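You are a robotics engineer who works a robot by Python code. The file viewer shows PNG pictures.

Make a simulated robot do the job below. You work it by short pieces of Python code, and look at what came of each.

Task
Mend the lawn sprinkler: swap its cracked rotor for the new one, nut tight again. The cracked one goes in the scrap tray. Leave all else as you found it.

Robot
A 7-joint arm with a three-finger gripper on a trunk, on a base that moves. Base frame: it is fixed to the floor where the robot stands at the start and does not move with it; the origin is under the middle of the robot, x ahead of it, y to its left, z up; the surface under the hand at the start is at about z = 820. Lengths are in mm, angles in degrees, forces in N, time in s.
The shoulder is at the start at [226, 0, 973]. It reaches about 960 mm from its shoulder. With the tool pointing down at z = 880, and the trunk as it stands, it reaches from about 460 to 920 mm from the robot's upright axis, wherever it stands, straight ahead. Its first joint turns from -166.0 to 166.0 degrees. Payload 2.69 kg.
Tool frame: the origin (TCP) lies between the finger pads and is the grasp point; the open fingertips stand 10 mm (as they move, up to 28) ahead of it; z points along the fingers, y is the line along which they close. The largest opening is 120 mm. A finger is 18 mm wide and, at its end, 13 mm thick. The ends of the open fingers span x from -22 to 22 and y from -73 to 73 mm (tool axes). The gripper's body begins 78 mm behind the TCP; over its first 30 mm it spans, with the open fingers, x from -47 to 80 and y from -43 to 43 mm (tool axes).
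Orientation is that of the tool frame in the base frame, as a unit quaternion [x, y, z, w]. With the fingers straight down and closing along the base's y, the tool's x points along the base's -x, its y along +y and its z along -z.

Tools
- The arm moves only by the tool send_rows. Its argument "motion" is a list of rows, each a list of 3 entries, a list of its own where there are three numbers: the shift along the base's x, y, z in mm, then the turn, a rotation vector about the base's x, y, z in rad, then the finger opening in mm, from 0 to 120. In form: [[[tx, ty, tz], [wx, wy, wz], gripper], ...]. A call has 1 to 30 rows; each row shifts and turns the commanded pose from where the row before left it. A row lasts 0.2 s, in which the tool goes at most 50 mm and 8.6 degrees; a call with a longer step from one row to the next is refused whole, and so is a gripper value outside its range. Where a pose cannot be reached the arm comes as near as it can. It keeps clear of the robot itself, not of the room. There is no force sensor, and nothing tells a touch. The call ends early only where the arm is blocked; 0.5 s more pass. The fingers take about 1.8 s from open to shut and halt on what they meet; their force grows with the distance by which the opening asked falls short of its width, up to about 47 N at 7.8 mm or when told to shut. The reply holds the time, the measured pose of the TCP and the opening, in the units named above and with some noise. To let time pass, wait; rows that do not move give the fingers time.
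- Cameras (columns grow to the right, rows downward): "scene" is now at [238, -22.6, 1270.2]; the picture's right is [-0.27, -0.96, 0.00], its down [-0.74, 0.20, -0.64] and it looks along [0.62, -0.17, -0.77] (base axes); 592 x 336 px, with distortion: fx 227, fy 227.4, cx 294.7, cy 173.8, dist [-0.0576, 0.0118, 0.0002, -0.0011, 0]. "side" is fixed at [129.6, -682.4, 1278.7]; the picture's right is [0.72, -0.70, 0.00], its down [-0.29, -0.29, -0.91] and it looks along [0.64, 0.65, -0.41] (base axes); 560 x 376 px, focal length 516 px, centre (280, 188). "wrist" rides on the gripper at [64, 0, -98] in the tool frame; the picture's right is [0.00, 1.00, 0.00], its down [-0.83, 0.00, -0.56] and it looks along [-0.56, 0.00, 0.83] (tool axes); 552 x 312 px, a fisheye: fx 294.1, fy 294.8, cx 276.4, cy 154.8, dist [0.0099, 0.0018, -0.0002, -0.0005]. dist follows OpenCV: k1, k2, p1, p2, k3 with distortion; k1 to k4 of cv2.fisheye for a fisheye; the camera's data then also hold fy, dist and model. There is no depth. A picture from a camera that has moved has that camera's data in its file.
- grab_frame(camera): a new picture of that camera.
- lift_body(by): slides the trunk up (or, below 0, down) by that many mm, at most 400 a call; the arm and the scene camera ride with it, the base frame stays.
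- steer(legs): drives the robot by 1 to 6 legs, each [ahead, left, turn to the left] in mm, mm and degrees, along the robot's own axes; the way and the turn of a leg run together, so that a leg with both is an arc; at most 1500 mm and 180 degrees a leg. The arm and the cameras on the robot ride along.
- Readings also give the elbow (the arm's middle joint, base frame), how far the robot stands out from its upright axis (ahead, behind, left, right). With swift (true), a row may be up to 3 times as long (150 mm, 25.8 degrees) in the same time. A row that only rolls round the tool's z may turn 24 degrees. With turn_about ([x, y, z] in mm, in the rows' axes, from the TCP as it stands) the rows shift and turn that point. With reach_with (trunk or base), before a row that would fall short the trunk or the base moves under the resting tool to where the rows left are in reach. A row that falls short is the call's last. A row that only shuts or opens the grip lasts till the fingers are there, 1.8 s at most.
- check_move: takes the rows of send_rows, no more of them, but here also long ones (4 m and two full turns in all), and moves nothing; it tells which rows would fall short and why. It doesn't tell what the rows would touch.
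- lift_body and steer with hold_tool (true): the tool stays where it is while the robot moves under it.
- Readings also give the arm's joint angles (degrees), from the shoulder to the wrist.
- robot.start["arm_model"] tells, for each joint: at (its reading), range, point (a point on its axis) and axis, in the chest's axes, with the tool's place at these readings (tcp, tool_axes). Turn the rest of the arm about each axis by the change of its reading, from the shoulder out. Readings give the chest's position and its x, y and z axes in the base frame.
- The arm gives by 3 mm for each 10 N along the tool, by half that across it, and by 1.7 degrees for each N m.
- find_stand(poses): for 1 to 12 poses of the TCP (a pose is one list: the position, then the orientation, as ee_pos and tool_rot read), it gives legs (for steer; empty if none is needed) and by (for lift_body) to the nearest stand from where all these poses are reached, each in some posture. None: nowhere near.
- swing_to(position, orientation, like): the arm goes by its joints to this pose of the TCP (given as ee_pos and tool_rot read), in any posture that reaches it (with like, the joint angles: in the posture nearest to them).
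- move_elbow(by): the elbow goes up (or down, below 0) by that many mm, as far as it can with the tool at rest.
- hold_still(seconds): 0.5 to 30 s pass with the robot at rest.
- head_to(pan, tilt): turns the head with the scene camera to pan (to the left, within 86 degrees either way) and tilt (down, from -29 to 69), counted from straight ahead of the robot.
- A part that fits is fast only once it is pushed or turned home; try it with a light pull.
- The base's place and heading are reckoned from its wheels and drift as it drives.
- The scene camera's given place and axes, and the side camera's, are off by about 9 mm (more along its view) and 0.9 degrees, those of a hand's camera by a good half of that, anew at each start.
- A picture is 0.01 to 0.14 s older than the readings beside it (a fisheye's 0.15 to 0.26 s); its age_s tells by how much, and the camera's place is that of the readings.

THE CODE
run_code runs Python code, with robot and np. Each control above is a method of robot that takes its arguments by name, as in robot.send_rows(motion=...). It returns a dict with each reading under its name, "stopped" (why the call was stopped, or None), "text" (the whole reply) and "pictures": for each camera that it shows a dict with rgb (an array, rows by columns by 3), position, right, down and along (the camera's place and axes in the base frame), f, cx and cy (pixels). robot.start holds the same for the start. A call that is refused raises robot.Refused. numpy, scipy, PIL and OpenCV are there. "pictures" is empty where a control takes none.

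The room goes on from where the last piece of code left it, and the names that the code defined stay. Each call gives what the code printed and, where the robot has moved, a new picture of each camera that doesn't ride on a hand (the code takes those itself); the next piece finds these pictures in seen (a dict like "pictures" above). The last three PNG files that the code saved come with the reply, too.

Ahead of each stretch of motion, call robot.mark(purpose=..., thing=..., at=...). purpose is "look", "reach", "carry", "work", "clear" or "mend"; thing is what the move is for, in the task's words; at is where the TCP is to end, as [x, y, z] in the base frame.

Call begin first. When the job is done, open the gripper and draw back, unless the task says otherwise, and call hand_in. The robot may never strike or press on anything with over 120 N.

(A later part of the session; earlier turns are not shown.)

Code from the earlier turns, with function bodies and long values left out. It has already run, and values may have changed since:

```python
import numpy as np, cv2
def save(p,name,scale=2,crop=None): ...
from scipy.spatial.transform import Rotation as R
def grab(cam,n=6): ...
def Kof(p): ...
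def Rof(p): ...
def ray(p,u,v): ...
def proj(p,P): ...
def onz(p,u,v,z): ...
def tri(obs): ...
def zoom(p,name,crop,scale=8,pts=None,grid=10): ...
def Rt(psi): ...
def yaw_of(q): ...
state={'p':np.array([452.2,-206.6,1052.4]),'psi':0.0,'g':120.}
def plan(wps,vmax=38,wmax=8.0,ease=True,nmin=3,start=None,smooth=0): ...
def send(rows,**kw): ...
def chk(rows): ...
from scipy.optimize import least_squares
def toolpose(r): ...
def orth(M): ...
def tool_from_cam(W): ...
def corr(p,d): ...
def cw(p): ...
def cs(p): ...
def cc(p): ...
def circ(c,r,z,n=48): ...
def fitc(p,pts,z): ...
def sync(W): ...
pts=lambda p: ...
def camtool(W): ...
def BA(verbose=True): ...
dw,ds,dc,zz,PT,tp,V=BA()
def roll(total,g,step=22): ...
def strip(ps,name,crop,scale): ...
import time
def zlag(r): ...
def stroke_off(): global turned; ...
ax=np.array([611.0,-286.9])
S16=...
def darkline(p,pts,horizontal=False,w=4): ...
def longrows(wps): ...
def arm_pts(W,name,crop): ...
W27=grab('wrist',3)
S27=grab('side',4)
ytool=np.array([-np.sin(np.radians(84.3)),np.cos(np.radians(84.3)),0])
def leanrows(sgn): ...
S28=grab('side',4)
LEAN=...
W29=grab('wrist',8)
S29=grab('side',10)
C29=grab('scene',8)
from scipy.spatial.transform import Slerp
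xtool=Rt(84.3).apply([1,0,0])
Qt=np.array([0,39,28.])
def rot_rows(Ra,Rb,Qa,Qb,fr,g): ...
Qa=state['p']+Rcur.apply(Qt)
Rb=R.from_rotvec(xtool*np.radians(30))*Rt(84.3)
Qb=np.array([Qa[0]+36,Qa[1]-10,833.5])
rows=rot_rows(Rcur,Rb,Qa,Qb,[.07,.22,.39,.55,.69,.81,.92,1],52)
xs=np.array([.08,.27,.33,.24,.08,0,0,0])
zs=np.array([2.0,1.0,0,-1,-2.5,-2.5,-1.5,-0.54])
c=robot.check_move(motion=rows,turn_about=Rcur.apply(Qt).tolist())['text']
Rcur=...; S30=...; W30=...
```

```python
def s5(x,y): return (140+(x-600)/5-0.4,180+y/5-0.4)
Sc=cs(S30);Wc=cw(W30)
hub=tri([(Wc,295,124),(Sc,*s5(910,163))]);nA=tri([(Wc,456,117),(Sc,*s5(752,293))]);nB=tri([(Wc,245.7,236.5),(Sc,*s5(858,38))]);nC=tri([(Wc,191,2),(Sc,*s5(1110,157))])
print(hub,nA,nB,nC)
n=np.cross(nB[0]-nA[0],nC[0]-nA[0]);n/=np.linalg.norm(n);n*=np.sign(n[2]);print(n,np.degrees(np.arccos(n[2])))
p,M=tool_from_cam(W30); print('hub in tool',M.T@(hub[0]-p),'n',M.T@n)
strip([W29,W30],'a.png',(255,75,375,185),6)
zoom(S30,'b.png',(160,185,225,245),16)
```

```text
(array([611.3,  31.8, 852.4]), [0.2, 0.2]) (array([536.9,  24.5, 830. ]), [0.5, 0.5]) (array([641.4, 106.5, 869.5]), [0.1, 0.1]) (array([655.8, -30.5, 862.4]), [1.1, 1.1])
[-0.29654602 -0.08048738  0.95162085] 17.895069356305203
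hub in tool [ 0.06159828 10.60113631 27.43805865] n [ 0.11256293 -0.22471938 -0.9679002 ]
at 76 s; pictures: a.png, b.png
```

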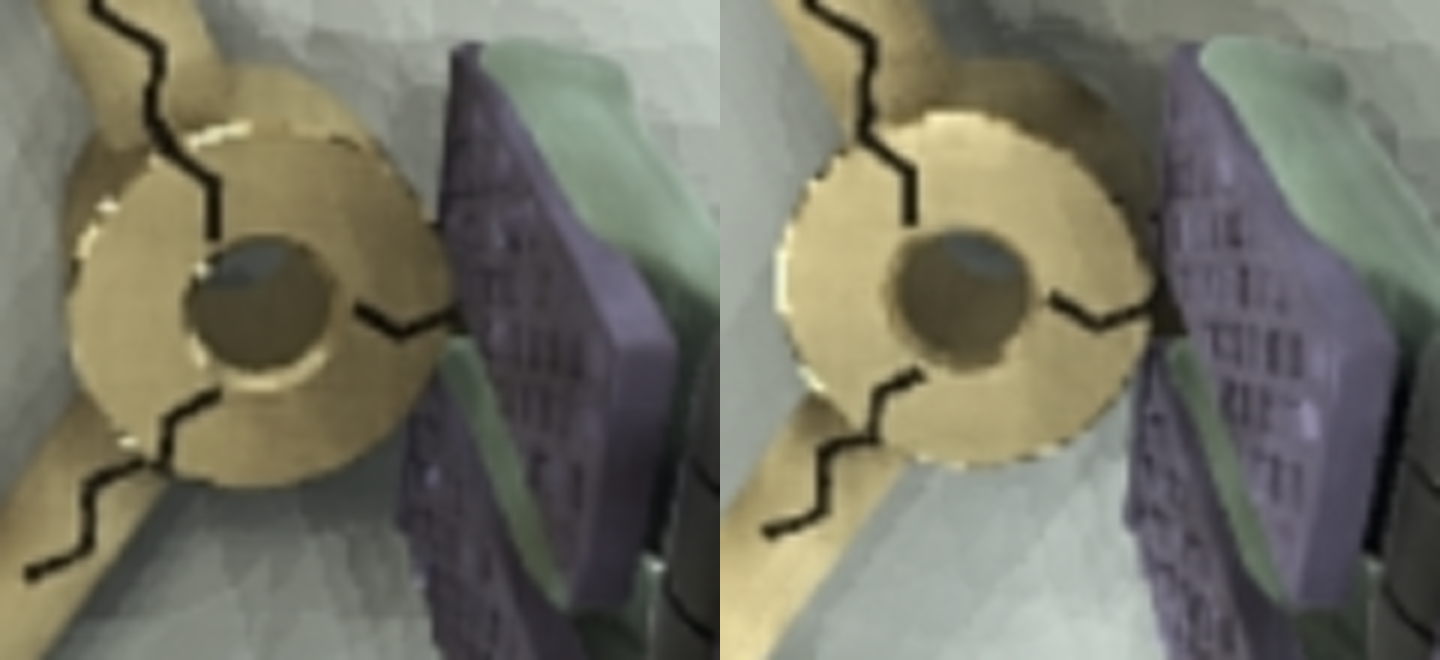

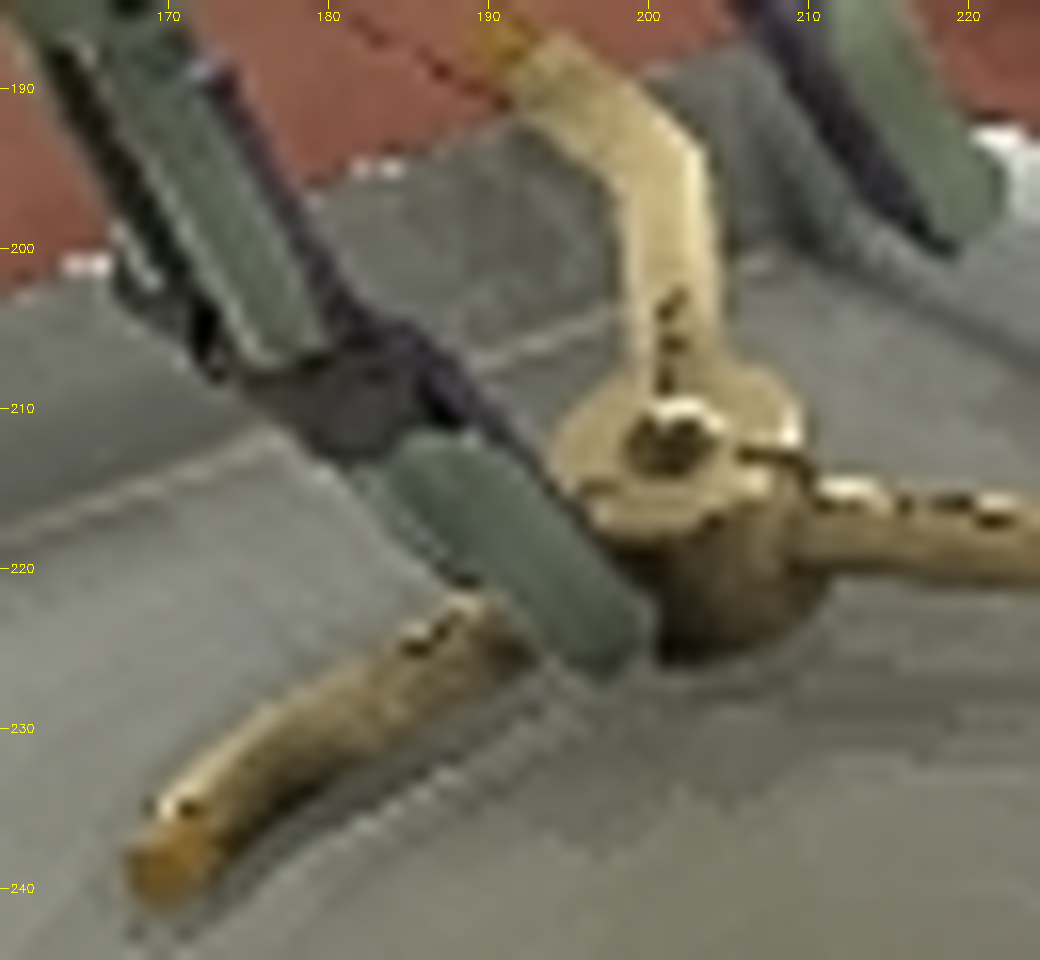

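```python
e=tri([(V['W0'],163.5,190.3),(V['W1'],251.3,159.5),(V['S'],369,278),(V['W2'],249.8,192)]);print('elbow B',e, np.hypot(*(e[0][:2]-ax)))
e=tri([(V['W0'],227,155),(V['W1'],197.5,20.5),(V['W2'],181,34),(V['C'],357,156)]);print('elbow A',e, np.hypot(*(e[0][:2]-ax)))
# hub top & bottom heights from the side camera (front edges)
d=(ax-Sc['position'][:2]);d/=np.linalg.norm(d);F=ax-15*d
for z in (874,876,878,896,897,898,899): print(z,proj(cs(S16),[F[0],F[1],z]).round(1))
zoom(W30,'a.png',(340,70,490,170),7)
```

```text
elbow B (array([ 611.7, -344.6,  890. ]), [2.3, 1.4, 1.3, 0.7]) 57.70424594429777
elbow A (array([ 558.9, -257. ,  890.8]), [0.3, 0.2, 0.2, 0.4]) 60.07012568656737
874 [[333.8 277.1]]
876 [[333.9 275.8]]
878 [[333.9 274.6]]
896 [[334.4 263.5]]
897 [[334.4 262.8]]
898 [[334.5 262.2]]
899 [[334.5 261.6]]
at 76 s; pictures: a.png
```

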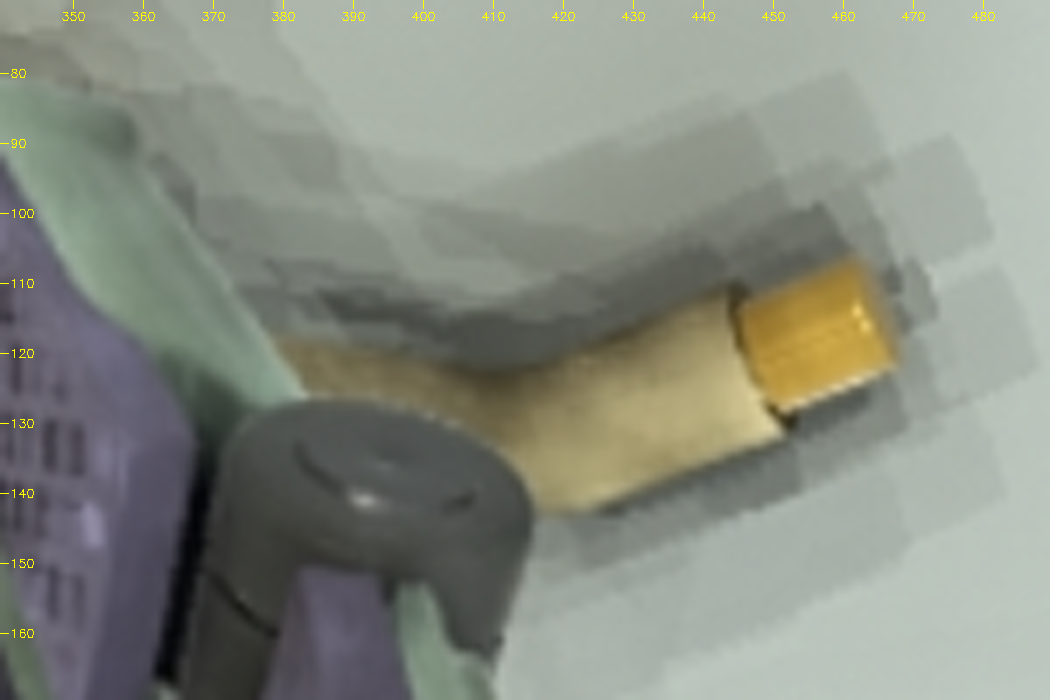

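```python
Qa=state['p']+Rcur.apply(Qt); Qb=Qa+np.array([14,-3,-2.5])
Rb=R.from_rotvec(xtool*np.radians(38))*Rt(84.3)
rows=rot_rows(Rcur,Rb,Qa,Qb,[.2,.5,.8,1],52)
c=robot.check_move(motion=rows,turn_about=Rcur.apply(Qt).tolist())['text'];print(c)
if 'every row' in c:
    r31=robot.send_rows(motion=rows,turn_about=Rcur.apply(Qt).tolist())
    Rcur=Rb; state['p']=Qb-Rb.apply(Qt)
    print(r31['text'],state)
    time.sleep(0.3)
    W31=grab('wrist',4);S31=grab('side',6)
    sync(W31)
    save(W31,'a.png',2)
    strip([S30,S31],'b.png',(140,180,260,250),5)
    strip([W30,W31],'c.png',(255,75,375,185),6)
```

```text
every row is in reach
time_s: 76.8
ee_pos: [613.0, 30.8, 884.3]
tool_rot: [-0.639, 0.709, -0.22, 0.2]
gripper_width: 51.6
joint angles: [-83.8, 96.2, 69.2, 145.8, 98.7, 78.2, 30.2]
elbow: [297.1, 347.5, 1025.2]
joints allow a turn about the tool's z of: [140.0, -210.0]
trunk travel left (down, up): [-550.0, 63.0]
robot x, y, heading: [1.5, 0.3, -0.0]
stands out: [661.0, 306.0, 417.0, 306.0]
chest position: [124.4, -1.3, 975.3]
chest axes: [[1.0, 0.0001, 0.0016], [-0.0001, 1.0, 0.0], [-0.0016, 0.0, 1.0]]
head pan, tilt: [-15.5, 50.1] {'p': array([614.81593632,  31.49617609, 877.07509864]), 'psi': np.float64(84.3), 'g': 52}
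tool [612.8  31.  885.1] z [ 0.5628 -0.0585 -0.8245] yaw 84.1
at 77 s; pictures: scene, side, a.png, b.png, c.png
```

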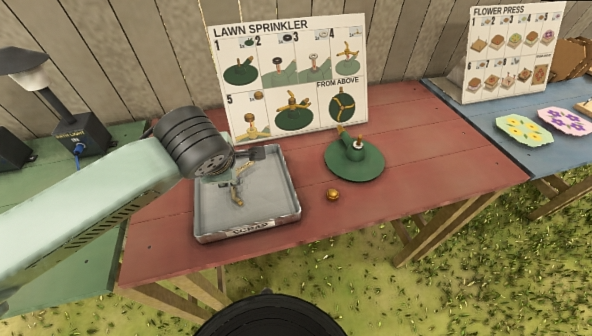

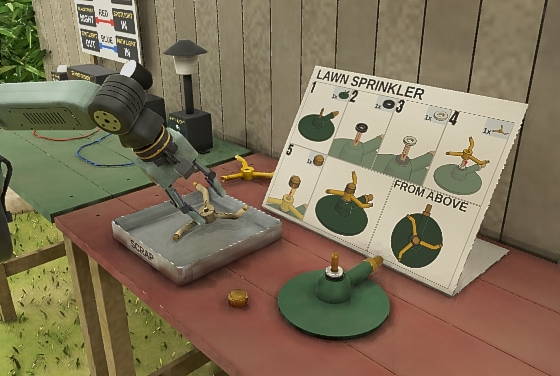

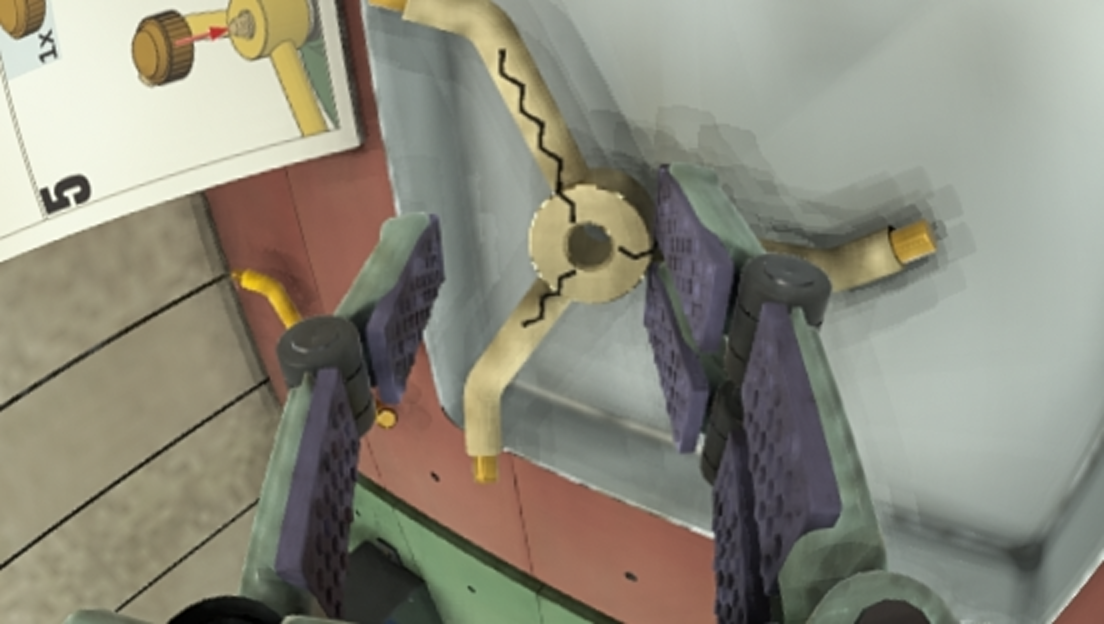

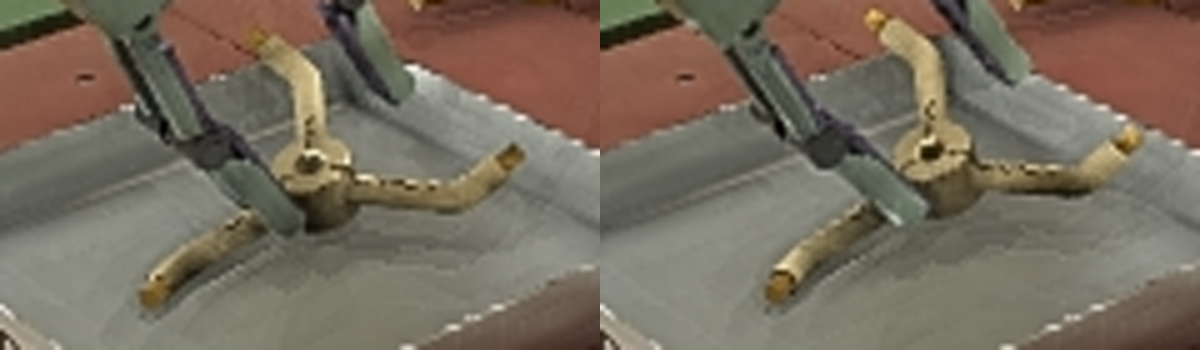

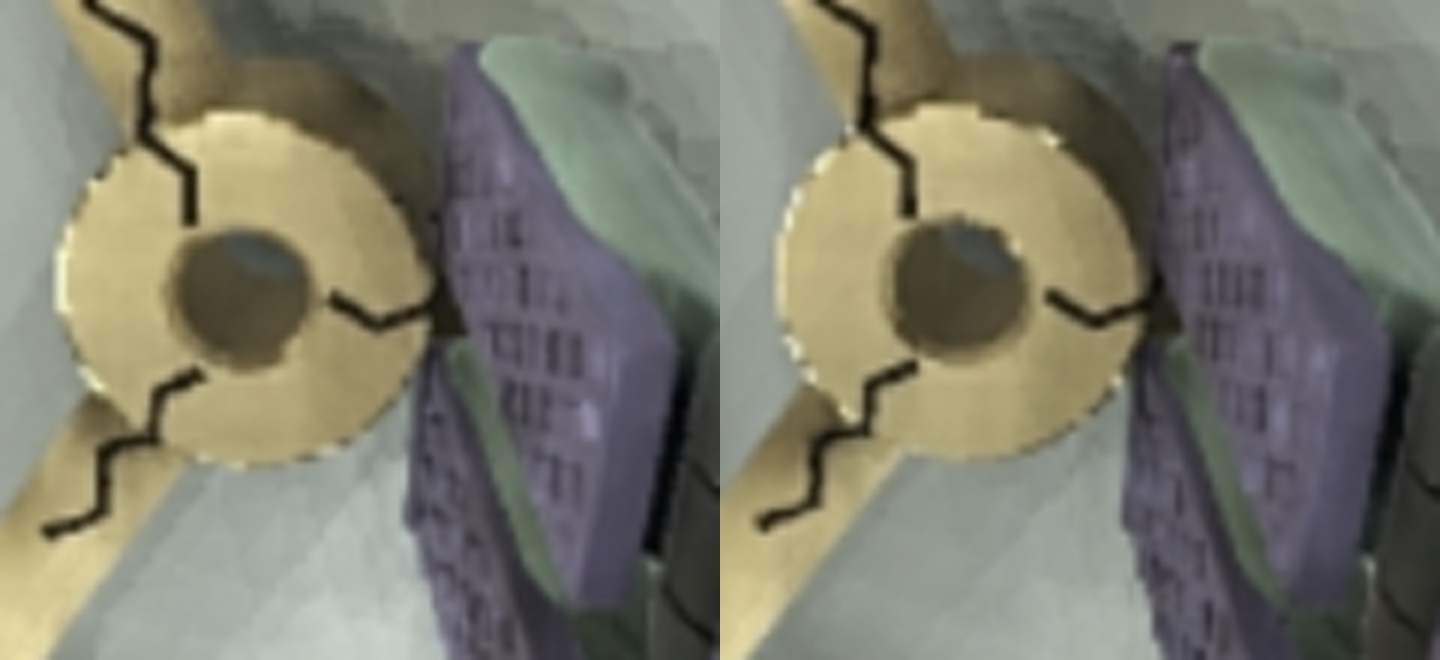

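```python
Qa=state['p']+Rcur.apply(Qt); Qb=Qa+np.array([0,0,17])
Rb=R.from_rotvec(xtool*np.radians(30))*Rt(84.3)
rows=rot_rows(Rcur,Rb,Qa,Qb,[.25,.5,.75,1],52)
c=robot.check_move(motion=rows,turn_about=Rcur.apply(Qt).tolist())['text'];print(c)
if 'every row' in c:
    r32=robot.send_rows(motion=rows,turn_about=Rcur.apply(Qt).tolist())
    Rcur=Rb; state['p']=Qb-Rb.apply(Qt)
    print(r32['text'],state)
    time.sleep(0.3)
    W32=grab('wrist',4);S32=grab('side',6)
    sync(W32)
    save(W32,'a.png',2)
    strip([S31,S32],'b.png',(140,170,260,250),5)
    strip([W31,W32],'c.png',(255,75,375,185),6)
```

```text
every row is in reach
time_s: 77.9
ee_pos: [622.0, 29.4, 892.2]
tool_rot: [-0.65, 0.721, -0.178, 0.161]
gripper_width: 51.6
joint angles: [-79.9, 99.1, 68.0, 139.4, 90.6, 81.5, 33.0]
elbow: [320.3, 343.3, 1044.0]
joints allow a turn about the tool's z of: [130.0, -200.0]
trunk travel left (down, up): [-550.0, 63.0]
robot x, y, heading: [1.6, 0.3, -0.0]
stands out: [670.0, 306.0, 409.0, 306.0]
chest position: [125.5, -0.3, 975.2]
chest axes: [[1.0, 0.0, -0.0001], [0.0, 1.0, 0.0001], [0.0001, -0.0001, 1.0]]
head pan, tilt: [-15.5, 50.1] {'p': array([621.06597257,  30.87233954, 891.74871131]), 'psi': np.float64(84.3), 'g': 52}
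tool [622.5  29.7 893.9] z [ 0.4649 -0.0467 -0.8841] yaw 84.1
at 78 s; pictures: scene, side, a.png, b.png, c.png
```

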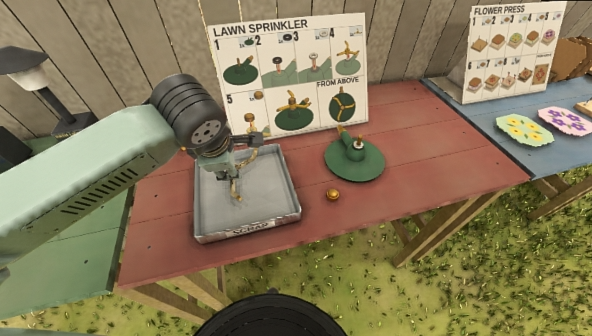

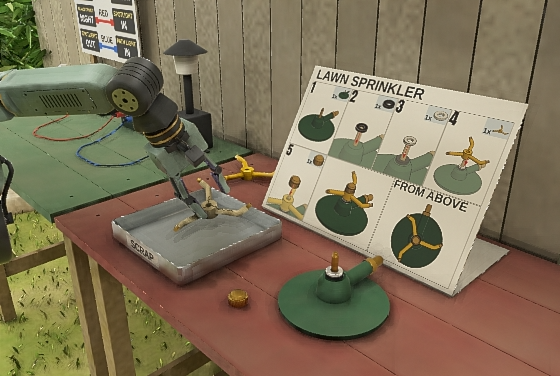

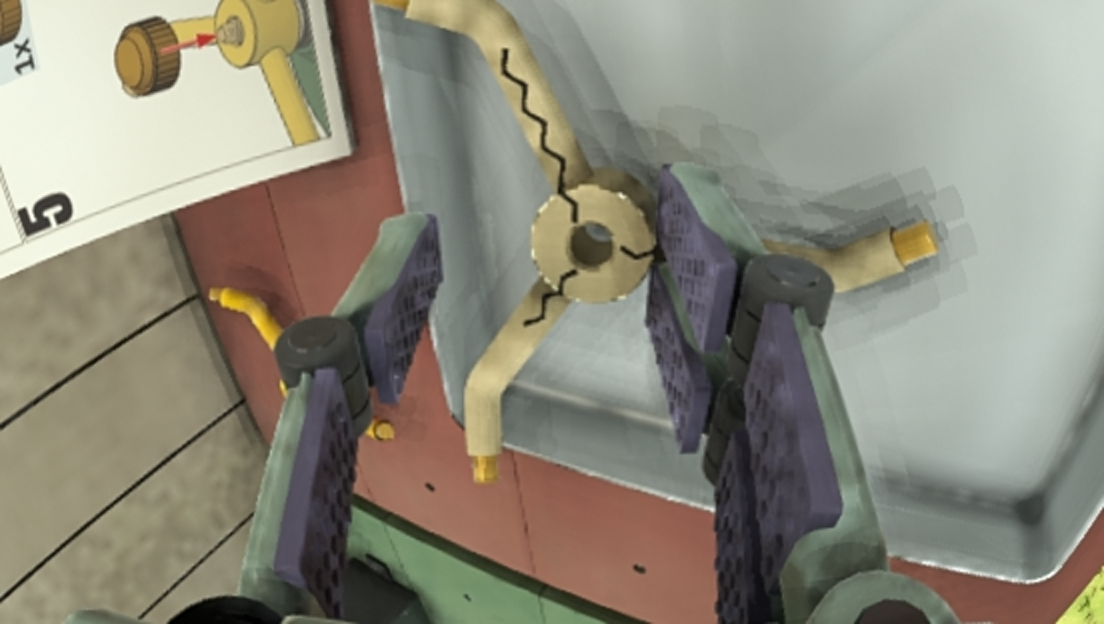

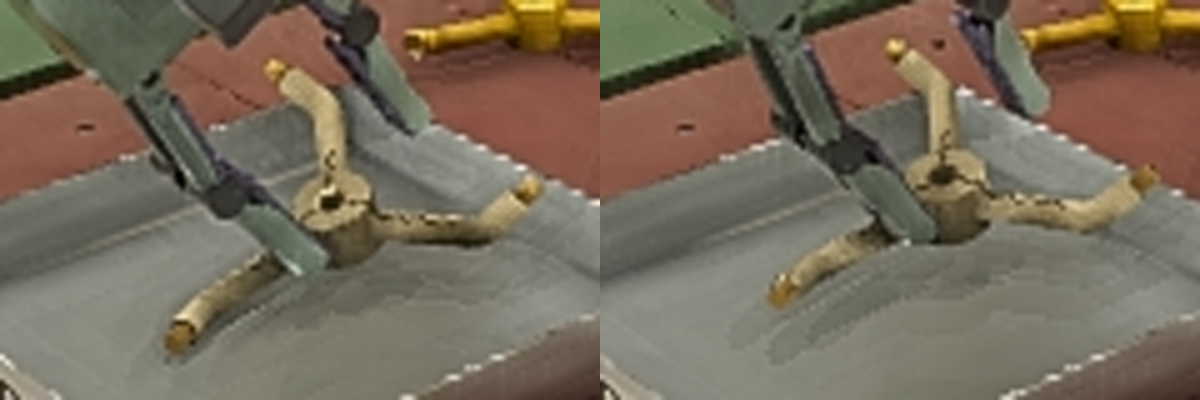

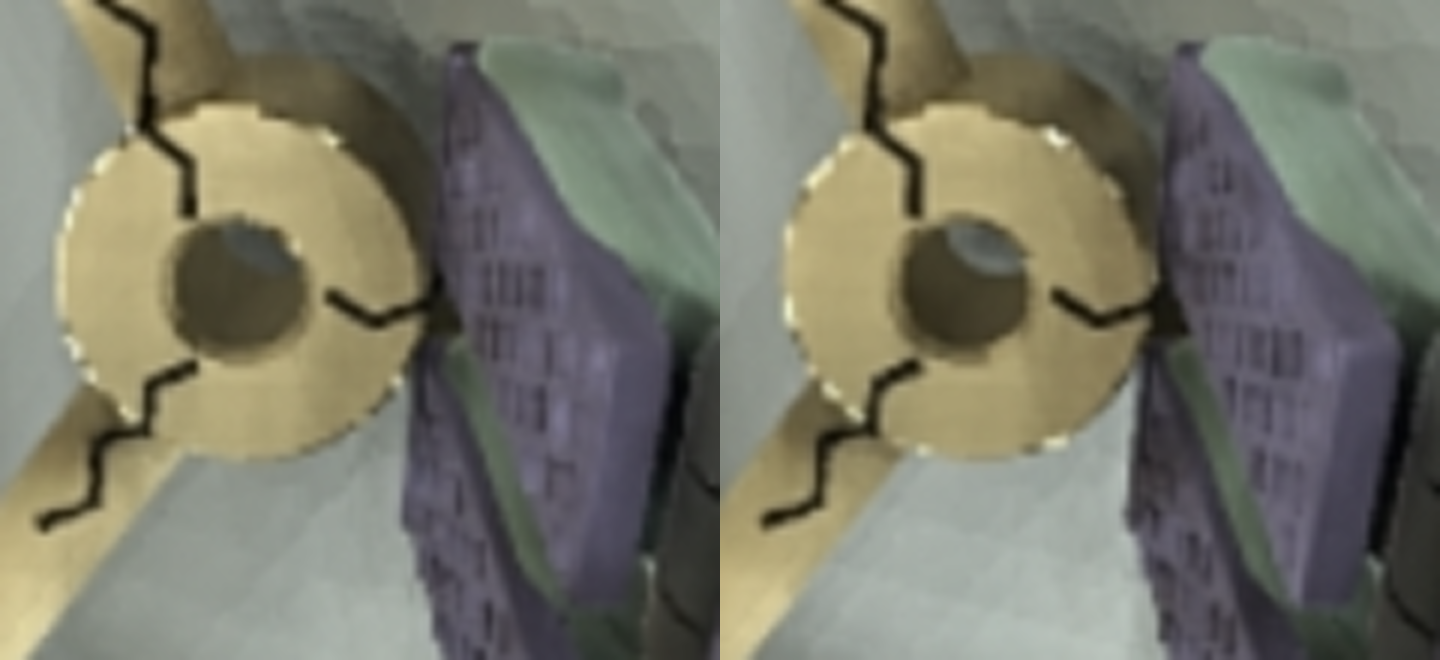

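```python
state['p']=np.array([622.2,29.5,893.0]); Rcur=R.from_rotvec(xtool*np.radians(27.9))*Rt(84.3)
# closing moves the paired fingers up and forward along the tool's -y; the hand follows so that the rotor stays low
yt=Rcur.apply([0,1,0]); print(yt)
d=np.array([-8,-10,-6.])+ yt*15*np.array([0.5,1,1])
rows=[[list(map(float,d*f)),[0,0,0],g] for f,g in ((.2,46),(.3,38),(.3,30),(.2,22))]+[[[0,0,0],[0,0,0],0]]
c=chk(rows)
if 'every row' in c['text']:
    r33=send(rows)
    time.sleep(0.3)
    W33=grab('wrist',4);S33=grab('side',6)
    sync(W33)
    save(W33,'a.png',2)
    strip([S32,S33],'b.png',(140,170,260,250),5)
    zoom(W33,'c.png',(215,65,345,185),8)
```

```text
[-0.87939591  0.08777538 -0.46792981]
5 every row is in reach
t 79.6 stop None pos [607.6, 22.9, 878.4] yaw 84.2 zaxis [ 0.465 -0.048 -0.884] g 27.1 q [-80.4, 98.6, 69.2, 142.8, 92.2, 81.0, 30.0] | cmd [607.6  20.8 880. ] 84.3
tool [608.   23.3 880.5] z [ 0.4662 -0.0463 -0.8835] yaw 84.2
at 80 s; pictures: scene, side, a.png, b.png, c.png
```

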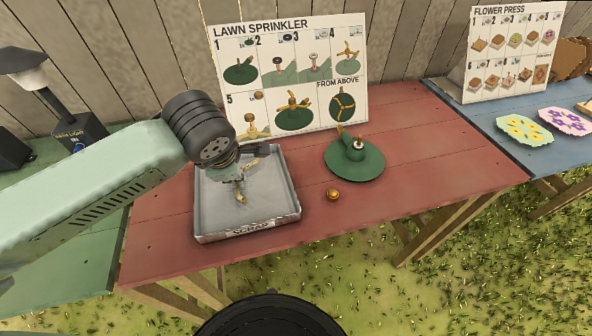

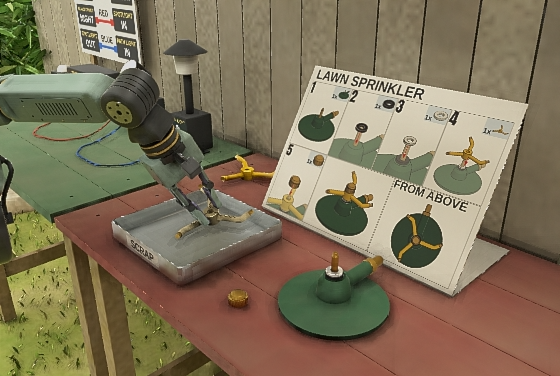

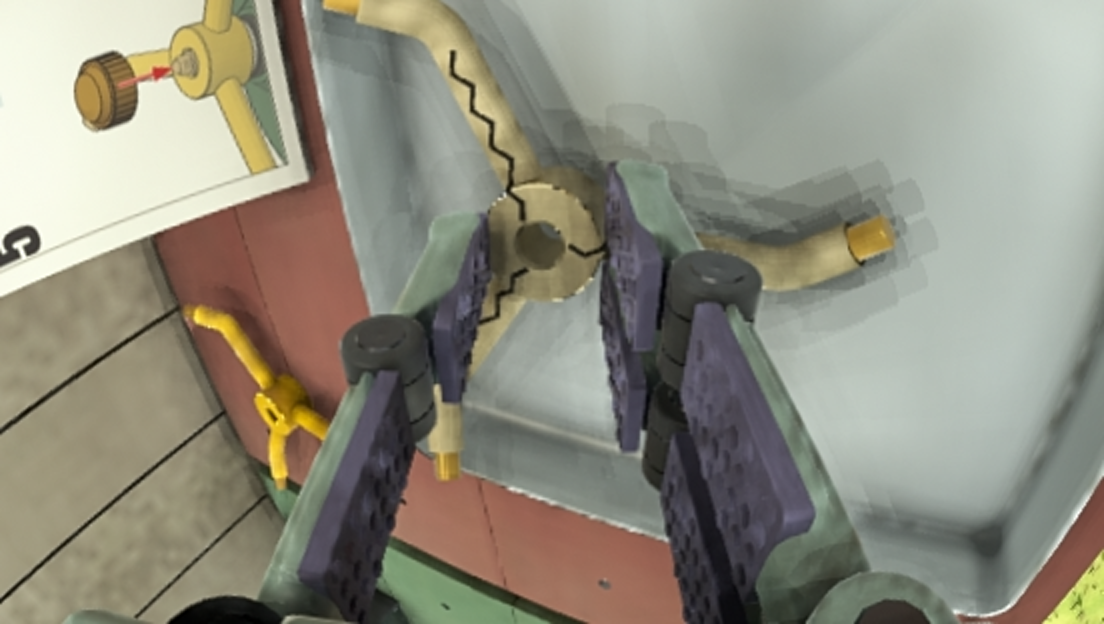

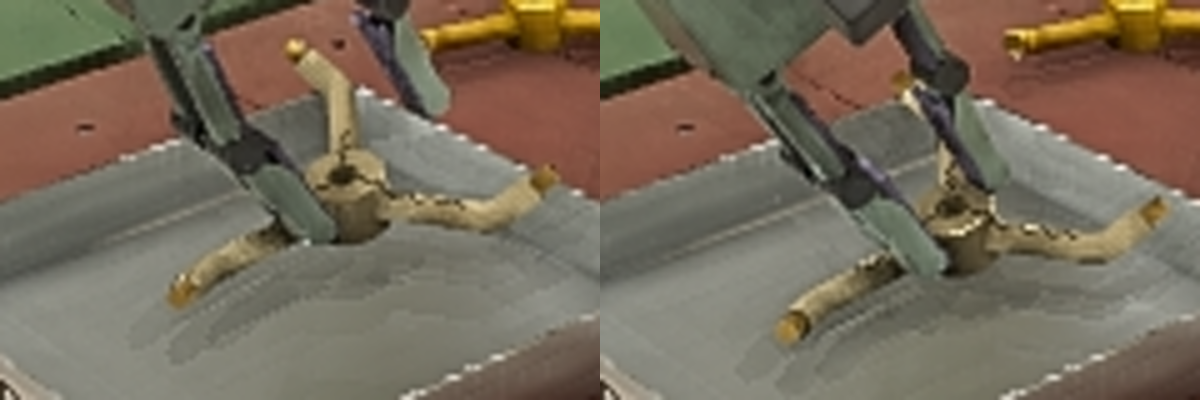

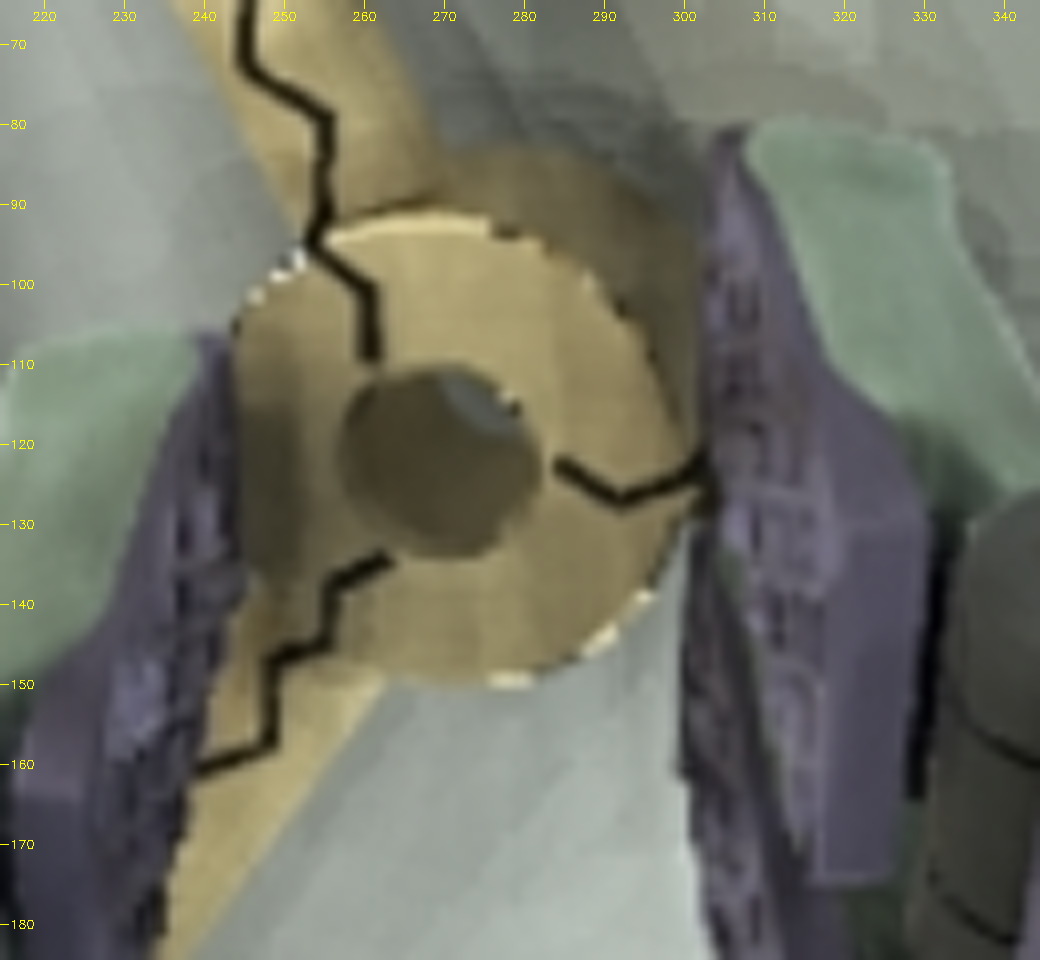

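```python
def s5(x,y,y0=170): return (140+(x-600)/5-0.4,y0+y/5-0.4)
Sc=cs(S32);Wc=cw(W32)
zoom(W32,'a.png',(180,0,480,250),4,grid=20)
zoom(S32,'b.png',(165,170,260,240),11)
for u,v in ((260,226),(300,238.5),(340,250),(450,279),(490,288)): print(onz(Wc,u,v,854).round(1))
print('side corners',[onz(Sc,u,v,854).round(1).tolist() for u,v in ((179,267.5),(282,220.5),(210,186.5),(111.5,221))])
```

```text
[665.  122.6 854. ]
[632.4 122.4 854. ]
[602.9 122.3 854. ]
[526.1 124.4 854. ]
[496.4 125.7 854. ]
side corners [[475.7, -98.6, 854.0], [691.5, -97.3, 854.0], [690.2, 112.4, 854.0], [474.6, 112.6, 854.0]]
at 80 s; pictures: a.png, b.png
```

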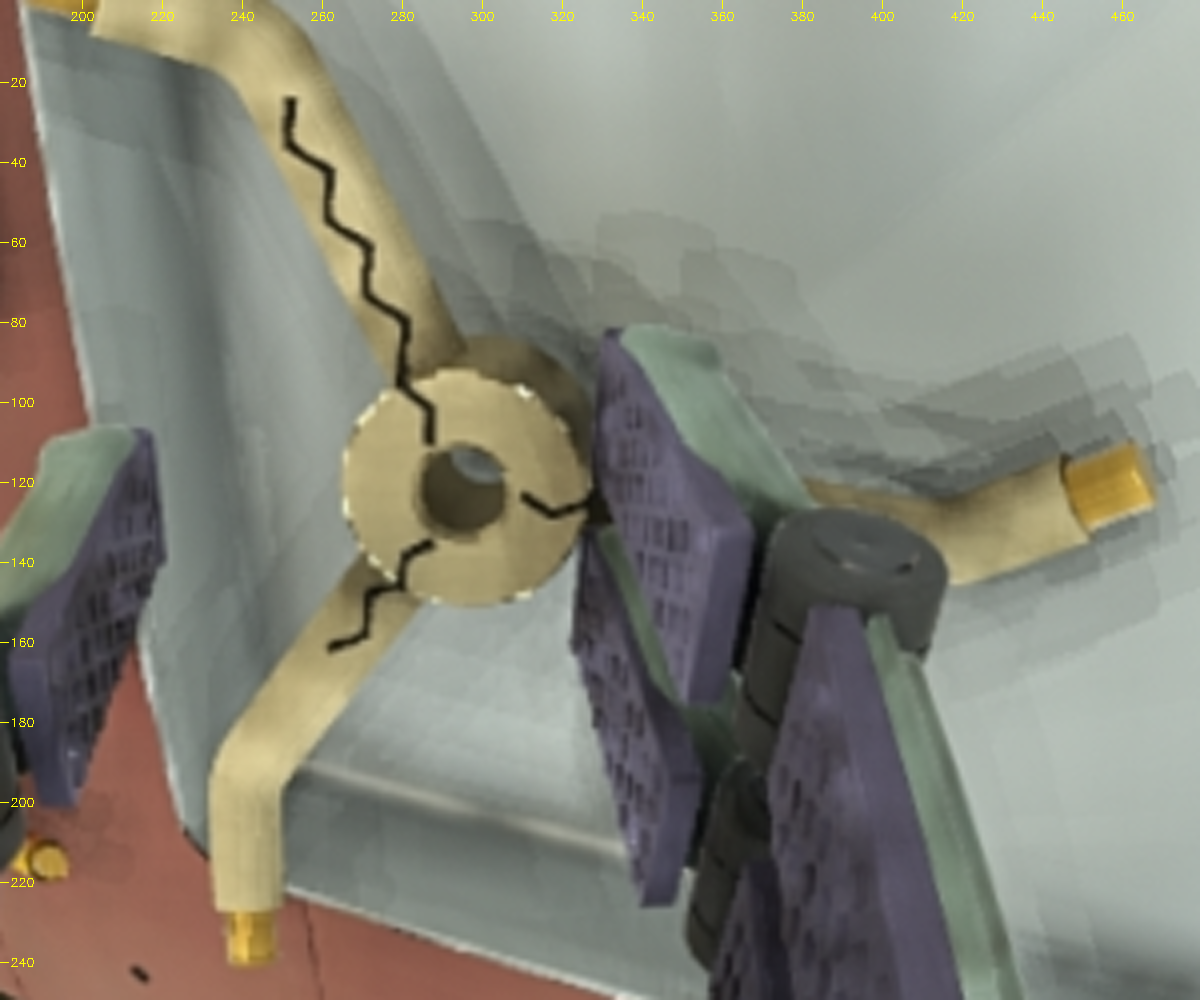

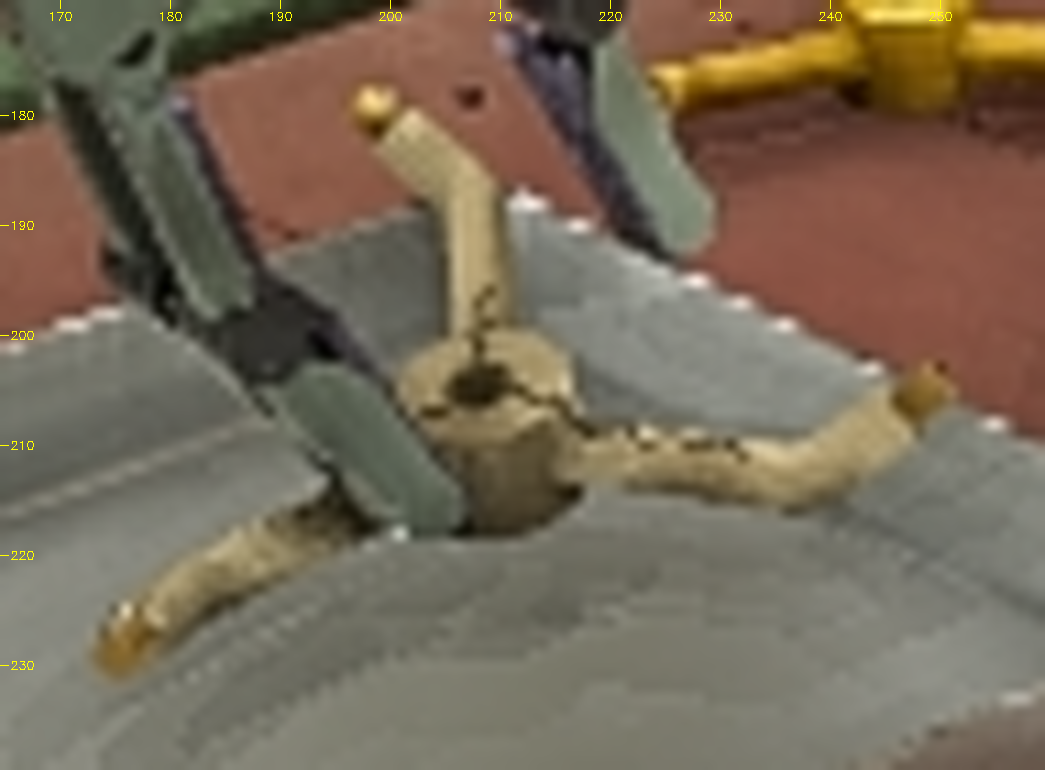

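```python
# rotor model: origin hub top centre, z up, arm A along +x
def noz(k): a=np.radians(13.3+120*k); return [77*np.cos(a),77*np.sin(a),3.3]
model=np.array([[0,0,0],noz(0),noz(2),noz(1)])
def fit_rotor(views_pts,x0):
    def res(x):
        P=R.from_rotvec(x[3:]).apply(model)+x[:3]; out=[]
        for cam,pts,w in views_pts:
            for i,uv in pts.items(): out+=list((proj(cam,P[i])[0]-uv)*w)
        return out
    s=least_squares(res,x0); print('res',np.round(s.fun,1)); return s.x[:3],R.from_rotvec(s.x[3:])
x0=np.r_[625,29,865,(R.from_euler('y',-14,degrees=True)*R.from_euler('z',172,degrees=True)).as_rotvec()]
Ph,Rr=fit_rotor([(Wc,{0:(295.7,122.3),1:(457,121),2:(242.3,234)},1),(Sc,{0:(208.3,204.2),1:(176,228),2:(198.6,179.4),3:(248.5,205.2)},1.5)],x0)
p,M=tool_from_cam(W32)
Pt=M.T@(Ph-p); Rrt=R.from_matrix(M.T@Rr.as_matrix())
print(Ph.round(1),Rr.as_matrix().round(3)); print('in tool',Pt.round(1),Rrt.as_matrix().round(3))
W33c=cw(W33)
for z in (852,854,856,858): print(z,[onz(W33c,u,v,z)[:2].round(1).tolist() for u,v in ((260,242),(300,254),(480,307))],[onz(Wc,u,v,z)[:2].round(1).tolist() for u,v in ((300,238.5),)],[onz(Sc,u,v,z)[:2].round(1).tolist() for u,v in ((170,199),(130,214))])
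```

```text
res [ 0.8  0.4 -0.1 -0.1  0.2  0.   0.4  0.3  0.7 -0.5  1.  -0.6  0.2 -0.2]
[625.3  28.5 864.6] [[-0.955 -0.128 -0.269]
 [ 0.168 -0.977 -0.133]
 [-0.245 -0.172  0.954]]
in tool [ 1.  11.2 27.2] [[-0.069  0.985  0.158]
 [ 0.97   0.104 -0.222]
 [-0.235  0.138 -0.962]]
852 [[644.1, 119.7], [612.5, 118.0], [486.0, 125.5]] [[633.4, 124.9]] [[601.3, 122.1], [513.6, 118.3]]
854 [[642.5, 117.0], [611.5, 115.3], [487.2, 122.7]] [[632.4, 122.4]] [[599.1, 118.4], [511.8, 114.5]]
856 [[641.0, 114.2], [610.5, 112.6], [488.4, 119.8]] [[631.4, 120.0]] [[596.9, 114.6], [510.0, 110.7]]
858 [[639.4, 111.5], [609.5, 109.8], [489.6, 117.0]] [[630.4, 117.6]] [[594.7, 110.8], [508.2, 107.0]]
at 80 s; pictures: none, as the robot has not moved
```

```python
def rows_from_poses(p0,Ra,poses):
    rows=[]
    for p,Rb,g in poses:
        rows.append([list(map(float,p-p0)),list(map(float,(Rb*Ra.inv()).as_rotvec())),float(g)]); p0,Ra=p,Rb
    return rows
def hubt(g): return np.array([1.0,g/2-14.6,27.2])
p0=state['p'].copy(); Ra=Rcur
H0=p0+Ra.apply(hubt(27)); print('hub now',H0)
R1=R.from_euler('z',152,degrees=True)*Rrt.inv()
H1=np.array([597,52.5,849.])
sl=Slerp([0,1],R.concatenate([Ra,R1])); poses=[]
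for f,g in ((.12,36),(.35,44),(.6,44),(.85,44),(1,44)):
    Rf=sl(f); H=H0+(H1-H0)*f+[0,0,4*np.sin(np.pi*f)]; poses.append((H-Rf.apply(hubt(g)),Rf,g))
for z in (844.5,841,839): poses.append((np.r_[H1[:2],z]-R1.apply(hubt(44)),R1,44))
Kt=np.array([0,22.,27]); K=poses[-1][0]+R1.apply(Kt)
for a in (3,8,13,18,22,24):
    Rf=R.from_euler('z',a,degrees=True)*R1; poses.append((K-Rf.apply(Kt),Rf,44))
rows=rows_from_poses(p0,Ra,poses)
c=chk(rows)
if 'every row' in c['text']:
    r34=robot.send_rows(motion=rows)
    state['p'],Rcur,state['g']=poses[-1]
    print(r34['text'],state['p'],Rcur.apply([0,0,1]))
    time.sleep(0.3)
    W34=grab('wrist',4);S34=grab('side',6)
    sync(W34)
    save(W34,'a.png',2)
    zoom(S34,'b.png',(100,160,300,300),6)
    zoom(W34,'c.png',(235,65,365,185),8)
```

```text
hub now [621.13730618  18.46091115 856.45735044]
14 every row is in reach
time_s: 82.8
ee_pos: [600.9, 65.3, 869.2]
tool_rot: [0.704, -0.696, 0.138, -0.021]
gripper_width: 44.4
joint angles: [-84.2, 95.8, 71.1, 131.8, 76.9, 84.4, 39.5]
elbow: [294.1, 354.7, 1020.6]
joints allow a turn about the tool's z of: [130.0, -140.0]
trunk travel left (down, up): [-550.0, 63.0]
robot x, y, heading: [1.6, 0.3, -0.0]
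stands out: [640.0, 306.0, 421.0, 306.0]
chest position: [125.2, -0.3, 975.2]
chest axes: [[1.0, 0.0, 0.0003], [0.0, 1.0, 0.0001], [-0.0003, -0.0001, 1.0]]
head pan, tilt: [-15.5, 50.1] [599.5375599   63.7084227  866.65365644] [ 0.22456181 -0.15416004 -0.96218848]
tool [600.8  64.8 868.5] z [ 0.2255 -0.1626 -0.9606] yaw 89.5
at 83 s; pictures: scene, side, a.png, b.png, c.png
```

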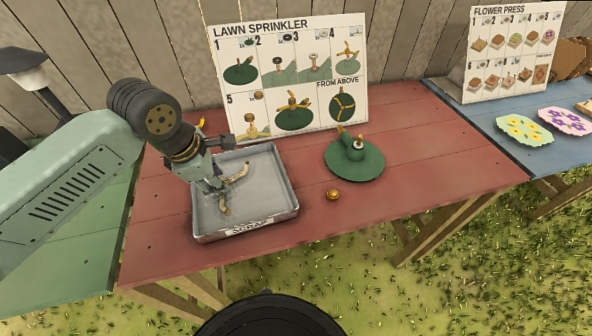

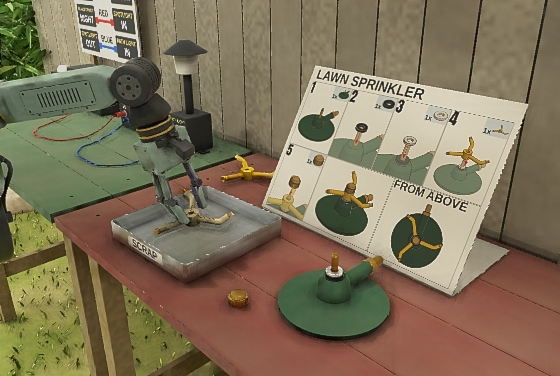

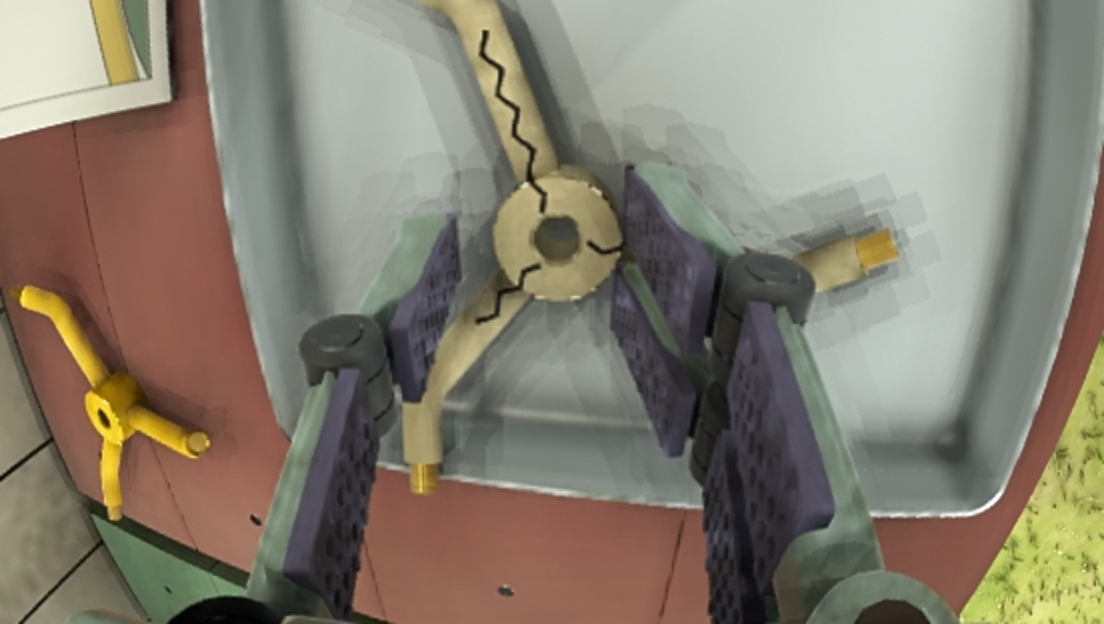

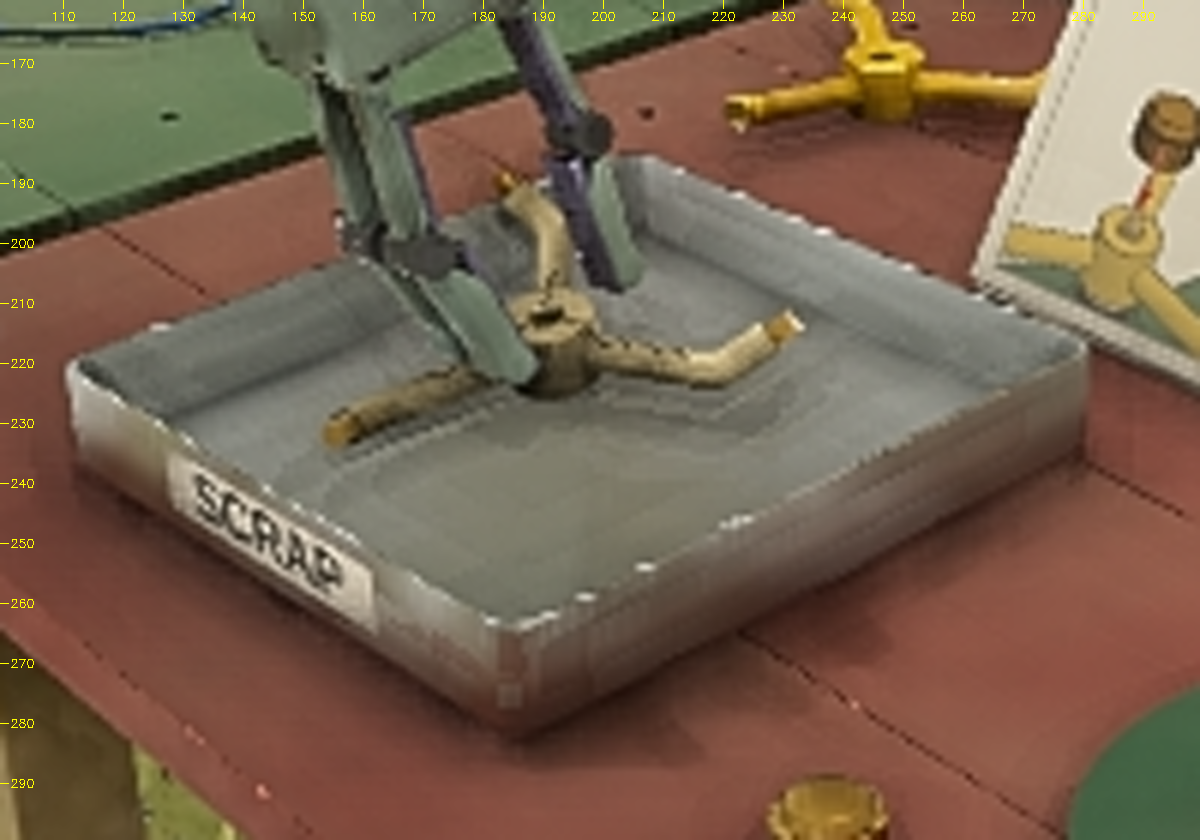

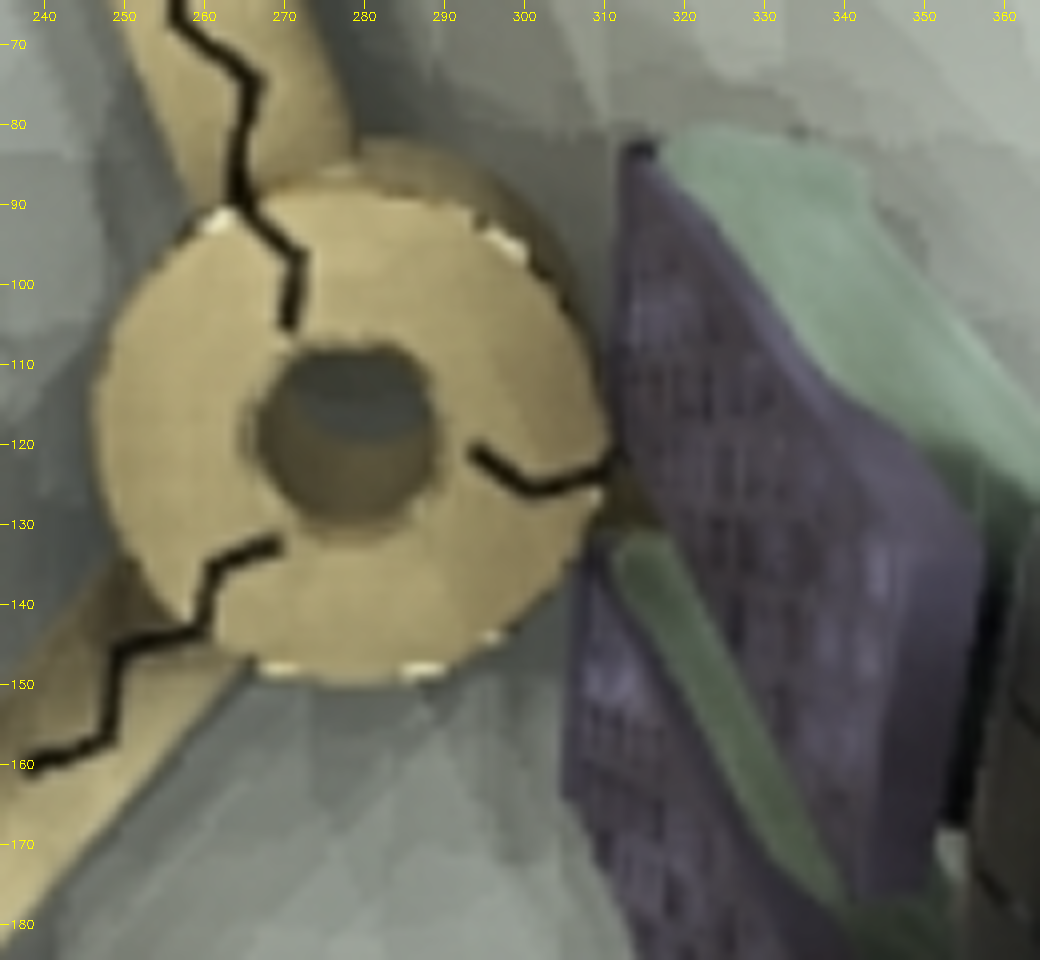

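```python
Sc=cs(S34);Wc=cw(W34)
x0=np.r_[597,52,847,(R.from_euler('z',168,degrees=True)).as_rotvec()]
Ph,Rr=fit_rotor([(Wc,{0:(277.8,119.2),1:(437.5,123.7),2:(212,239)},1),(Sc,{0:(190.5,211.8),1:(156,231),2:(184,189.8),3:(229.8,213.8)},1.5)],x0)
p,M=tool_from_cam(W34)
print(Ph.round(1),Rr.as_matrix().round(3)); print('in tool',(M.T@(Ph-p)).round(1),(M.T@Rr.as_matrix()).round(3))
print('nozzles',(Rr.apply(model)+Ph).round(1))
a=np.linspace(0,6.28,36); print('hub bottom min',(Rr.apply(np.c_[15*np.cos(a),15*np.sin(a),np.full(36,-22)])+Ph)[:,2].min())
print('elbows',(Rr.apply([[58.5*np.cos(k*2.094),58.5*np.sin(k*2.094),-7.6] for k in range(3)])+Ph).round(1))
print('rim',[onz(Wc,u,v,854)[:2].round(1).tolist() for u,v in ((195,233),(240,240),(340,252),(450,257))])
print('side corners',[onz(Sc,u,v,854).round(1).tolist() for u,v in ((185,264),(280.5,217),(206.5,185.5),(110.5,221.5))])
zoom(W34,'a.png',(170,180,280,270),10)
```

```text
res [ 0.6  0.3  0.2  0.2 -0.3  0.2  0.4  0.6  1.2  0.   0.2  0.2  0.3 -0.3]
[603.7  56.5 846.1] [[-0.976 -0.16  -0.151]
 [ 0.172 -0.983 -0.068]
 [-0.137 -0.092  0.986]]
in tool [ 4.5  2.4 23.5] [[-0.184  0.955  0.231]
 [ 0.976  0.205 -0.072]
 [-0.116  0.212 -0.97 ]]
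nozzles [[603.7  56.5 846.1]
 [527.3  51.7 837.5]
 [636.6 124.9 859.2]
 [645.8  -7.9 851.5]]
hub bottom min 821.9759624131519
elbows [[547.8  67.  830.6]
 [625.3   2.1 838. ]
 [641.5 101.7 847.3]]
rim [[650.1, 128.1], [621.6, 125.9], [565.9, 122.6], [503.8, 118.6]]
side corners [[487.7, -96.7, 854.0], [699.0, -85.7, 854.0], [688.2, 121.5, 854.0], [472.4, 112.1, 854.0]]
at 83 s; pictures: a.png
```

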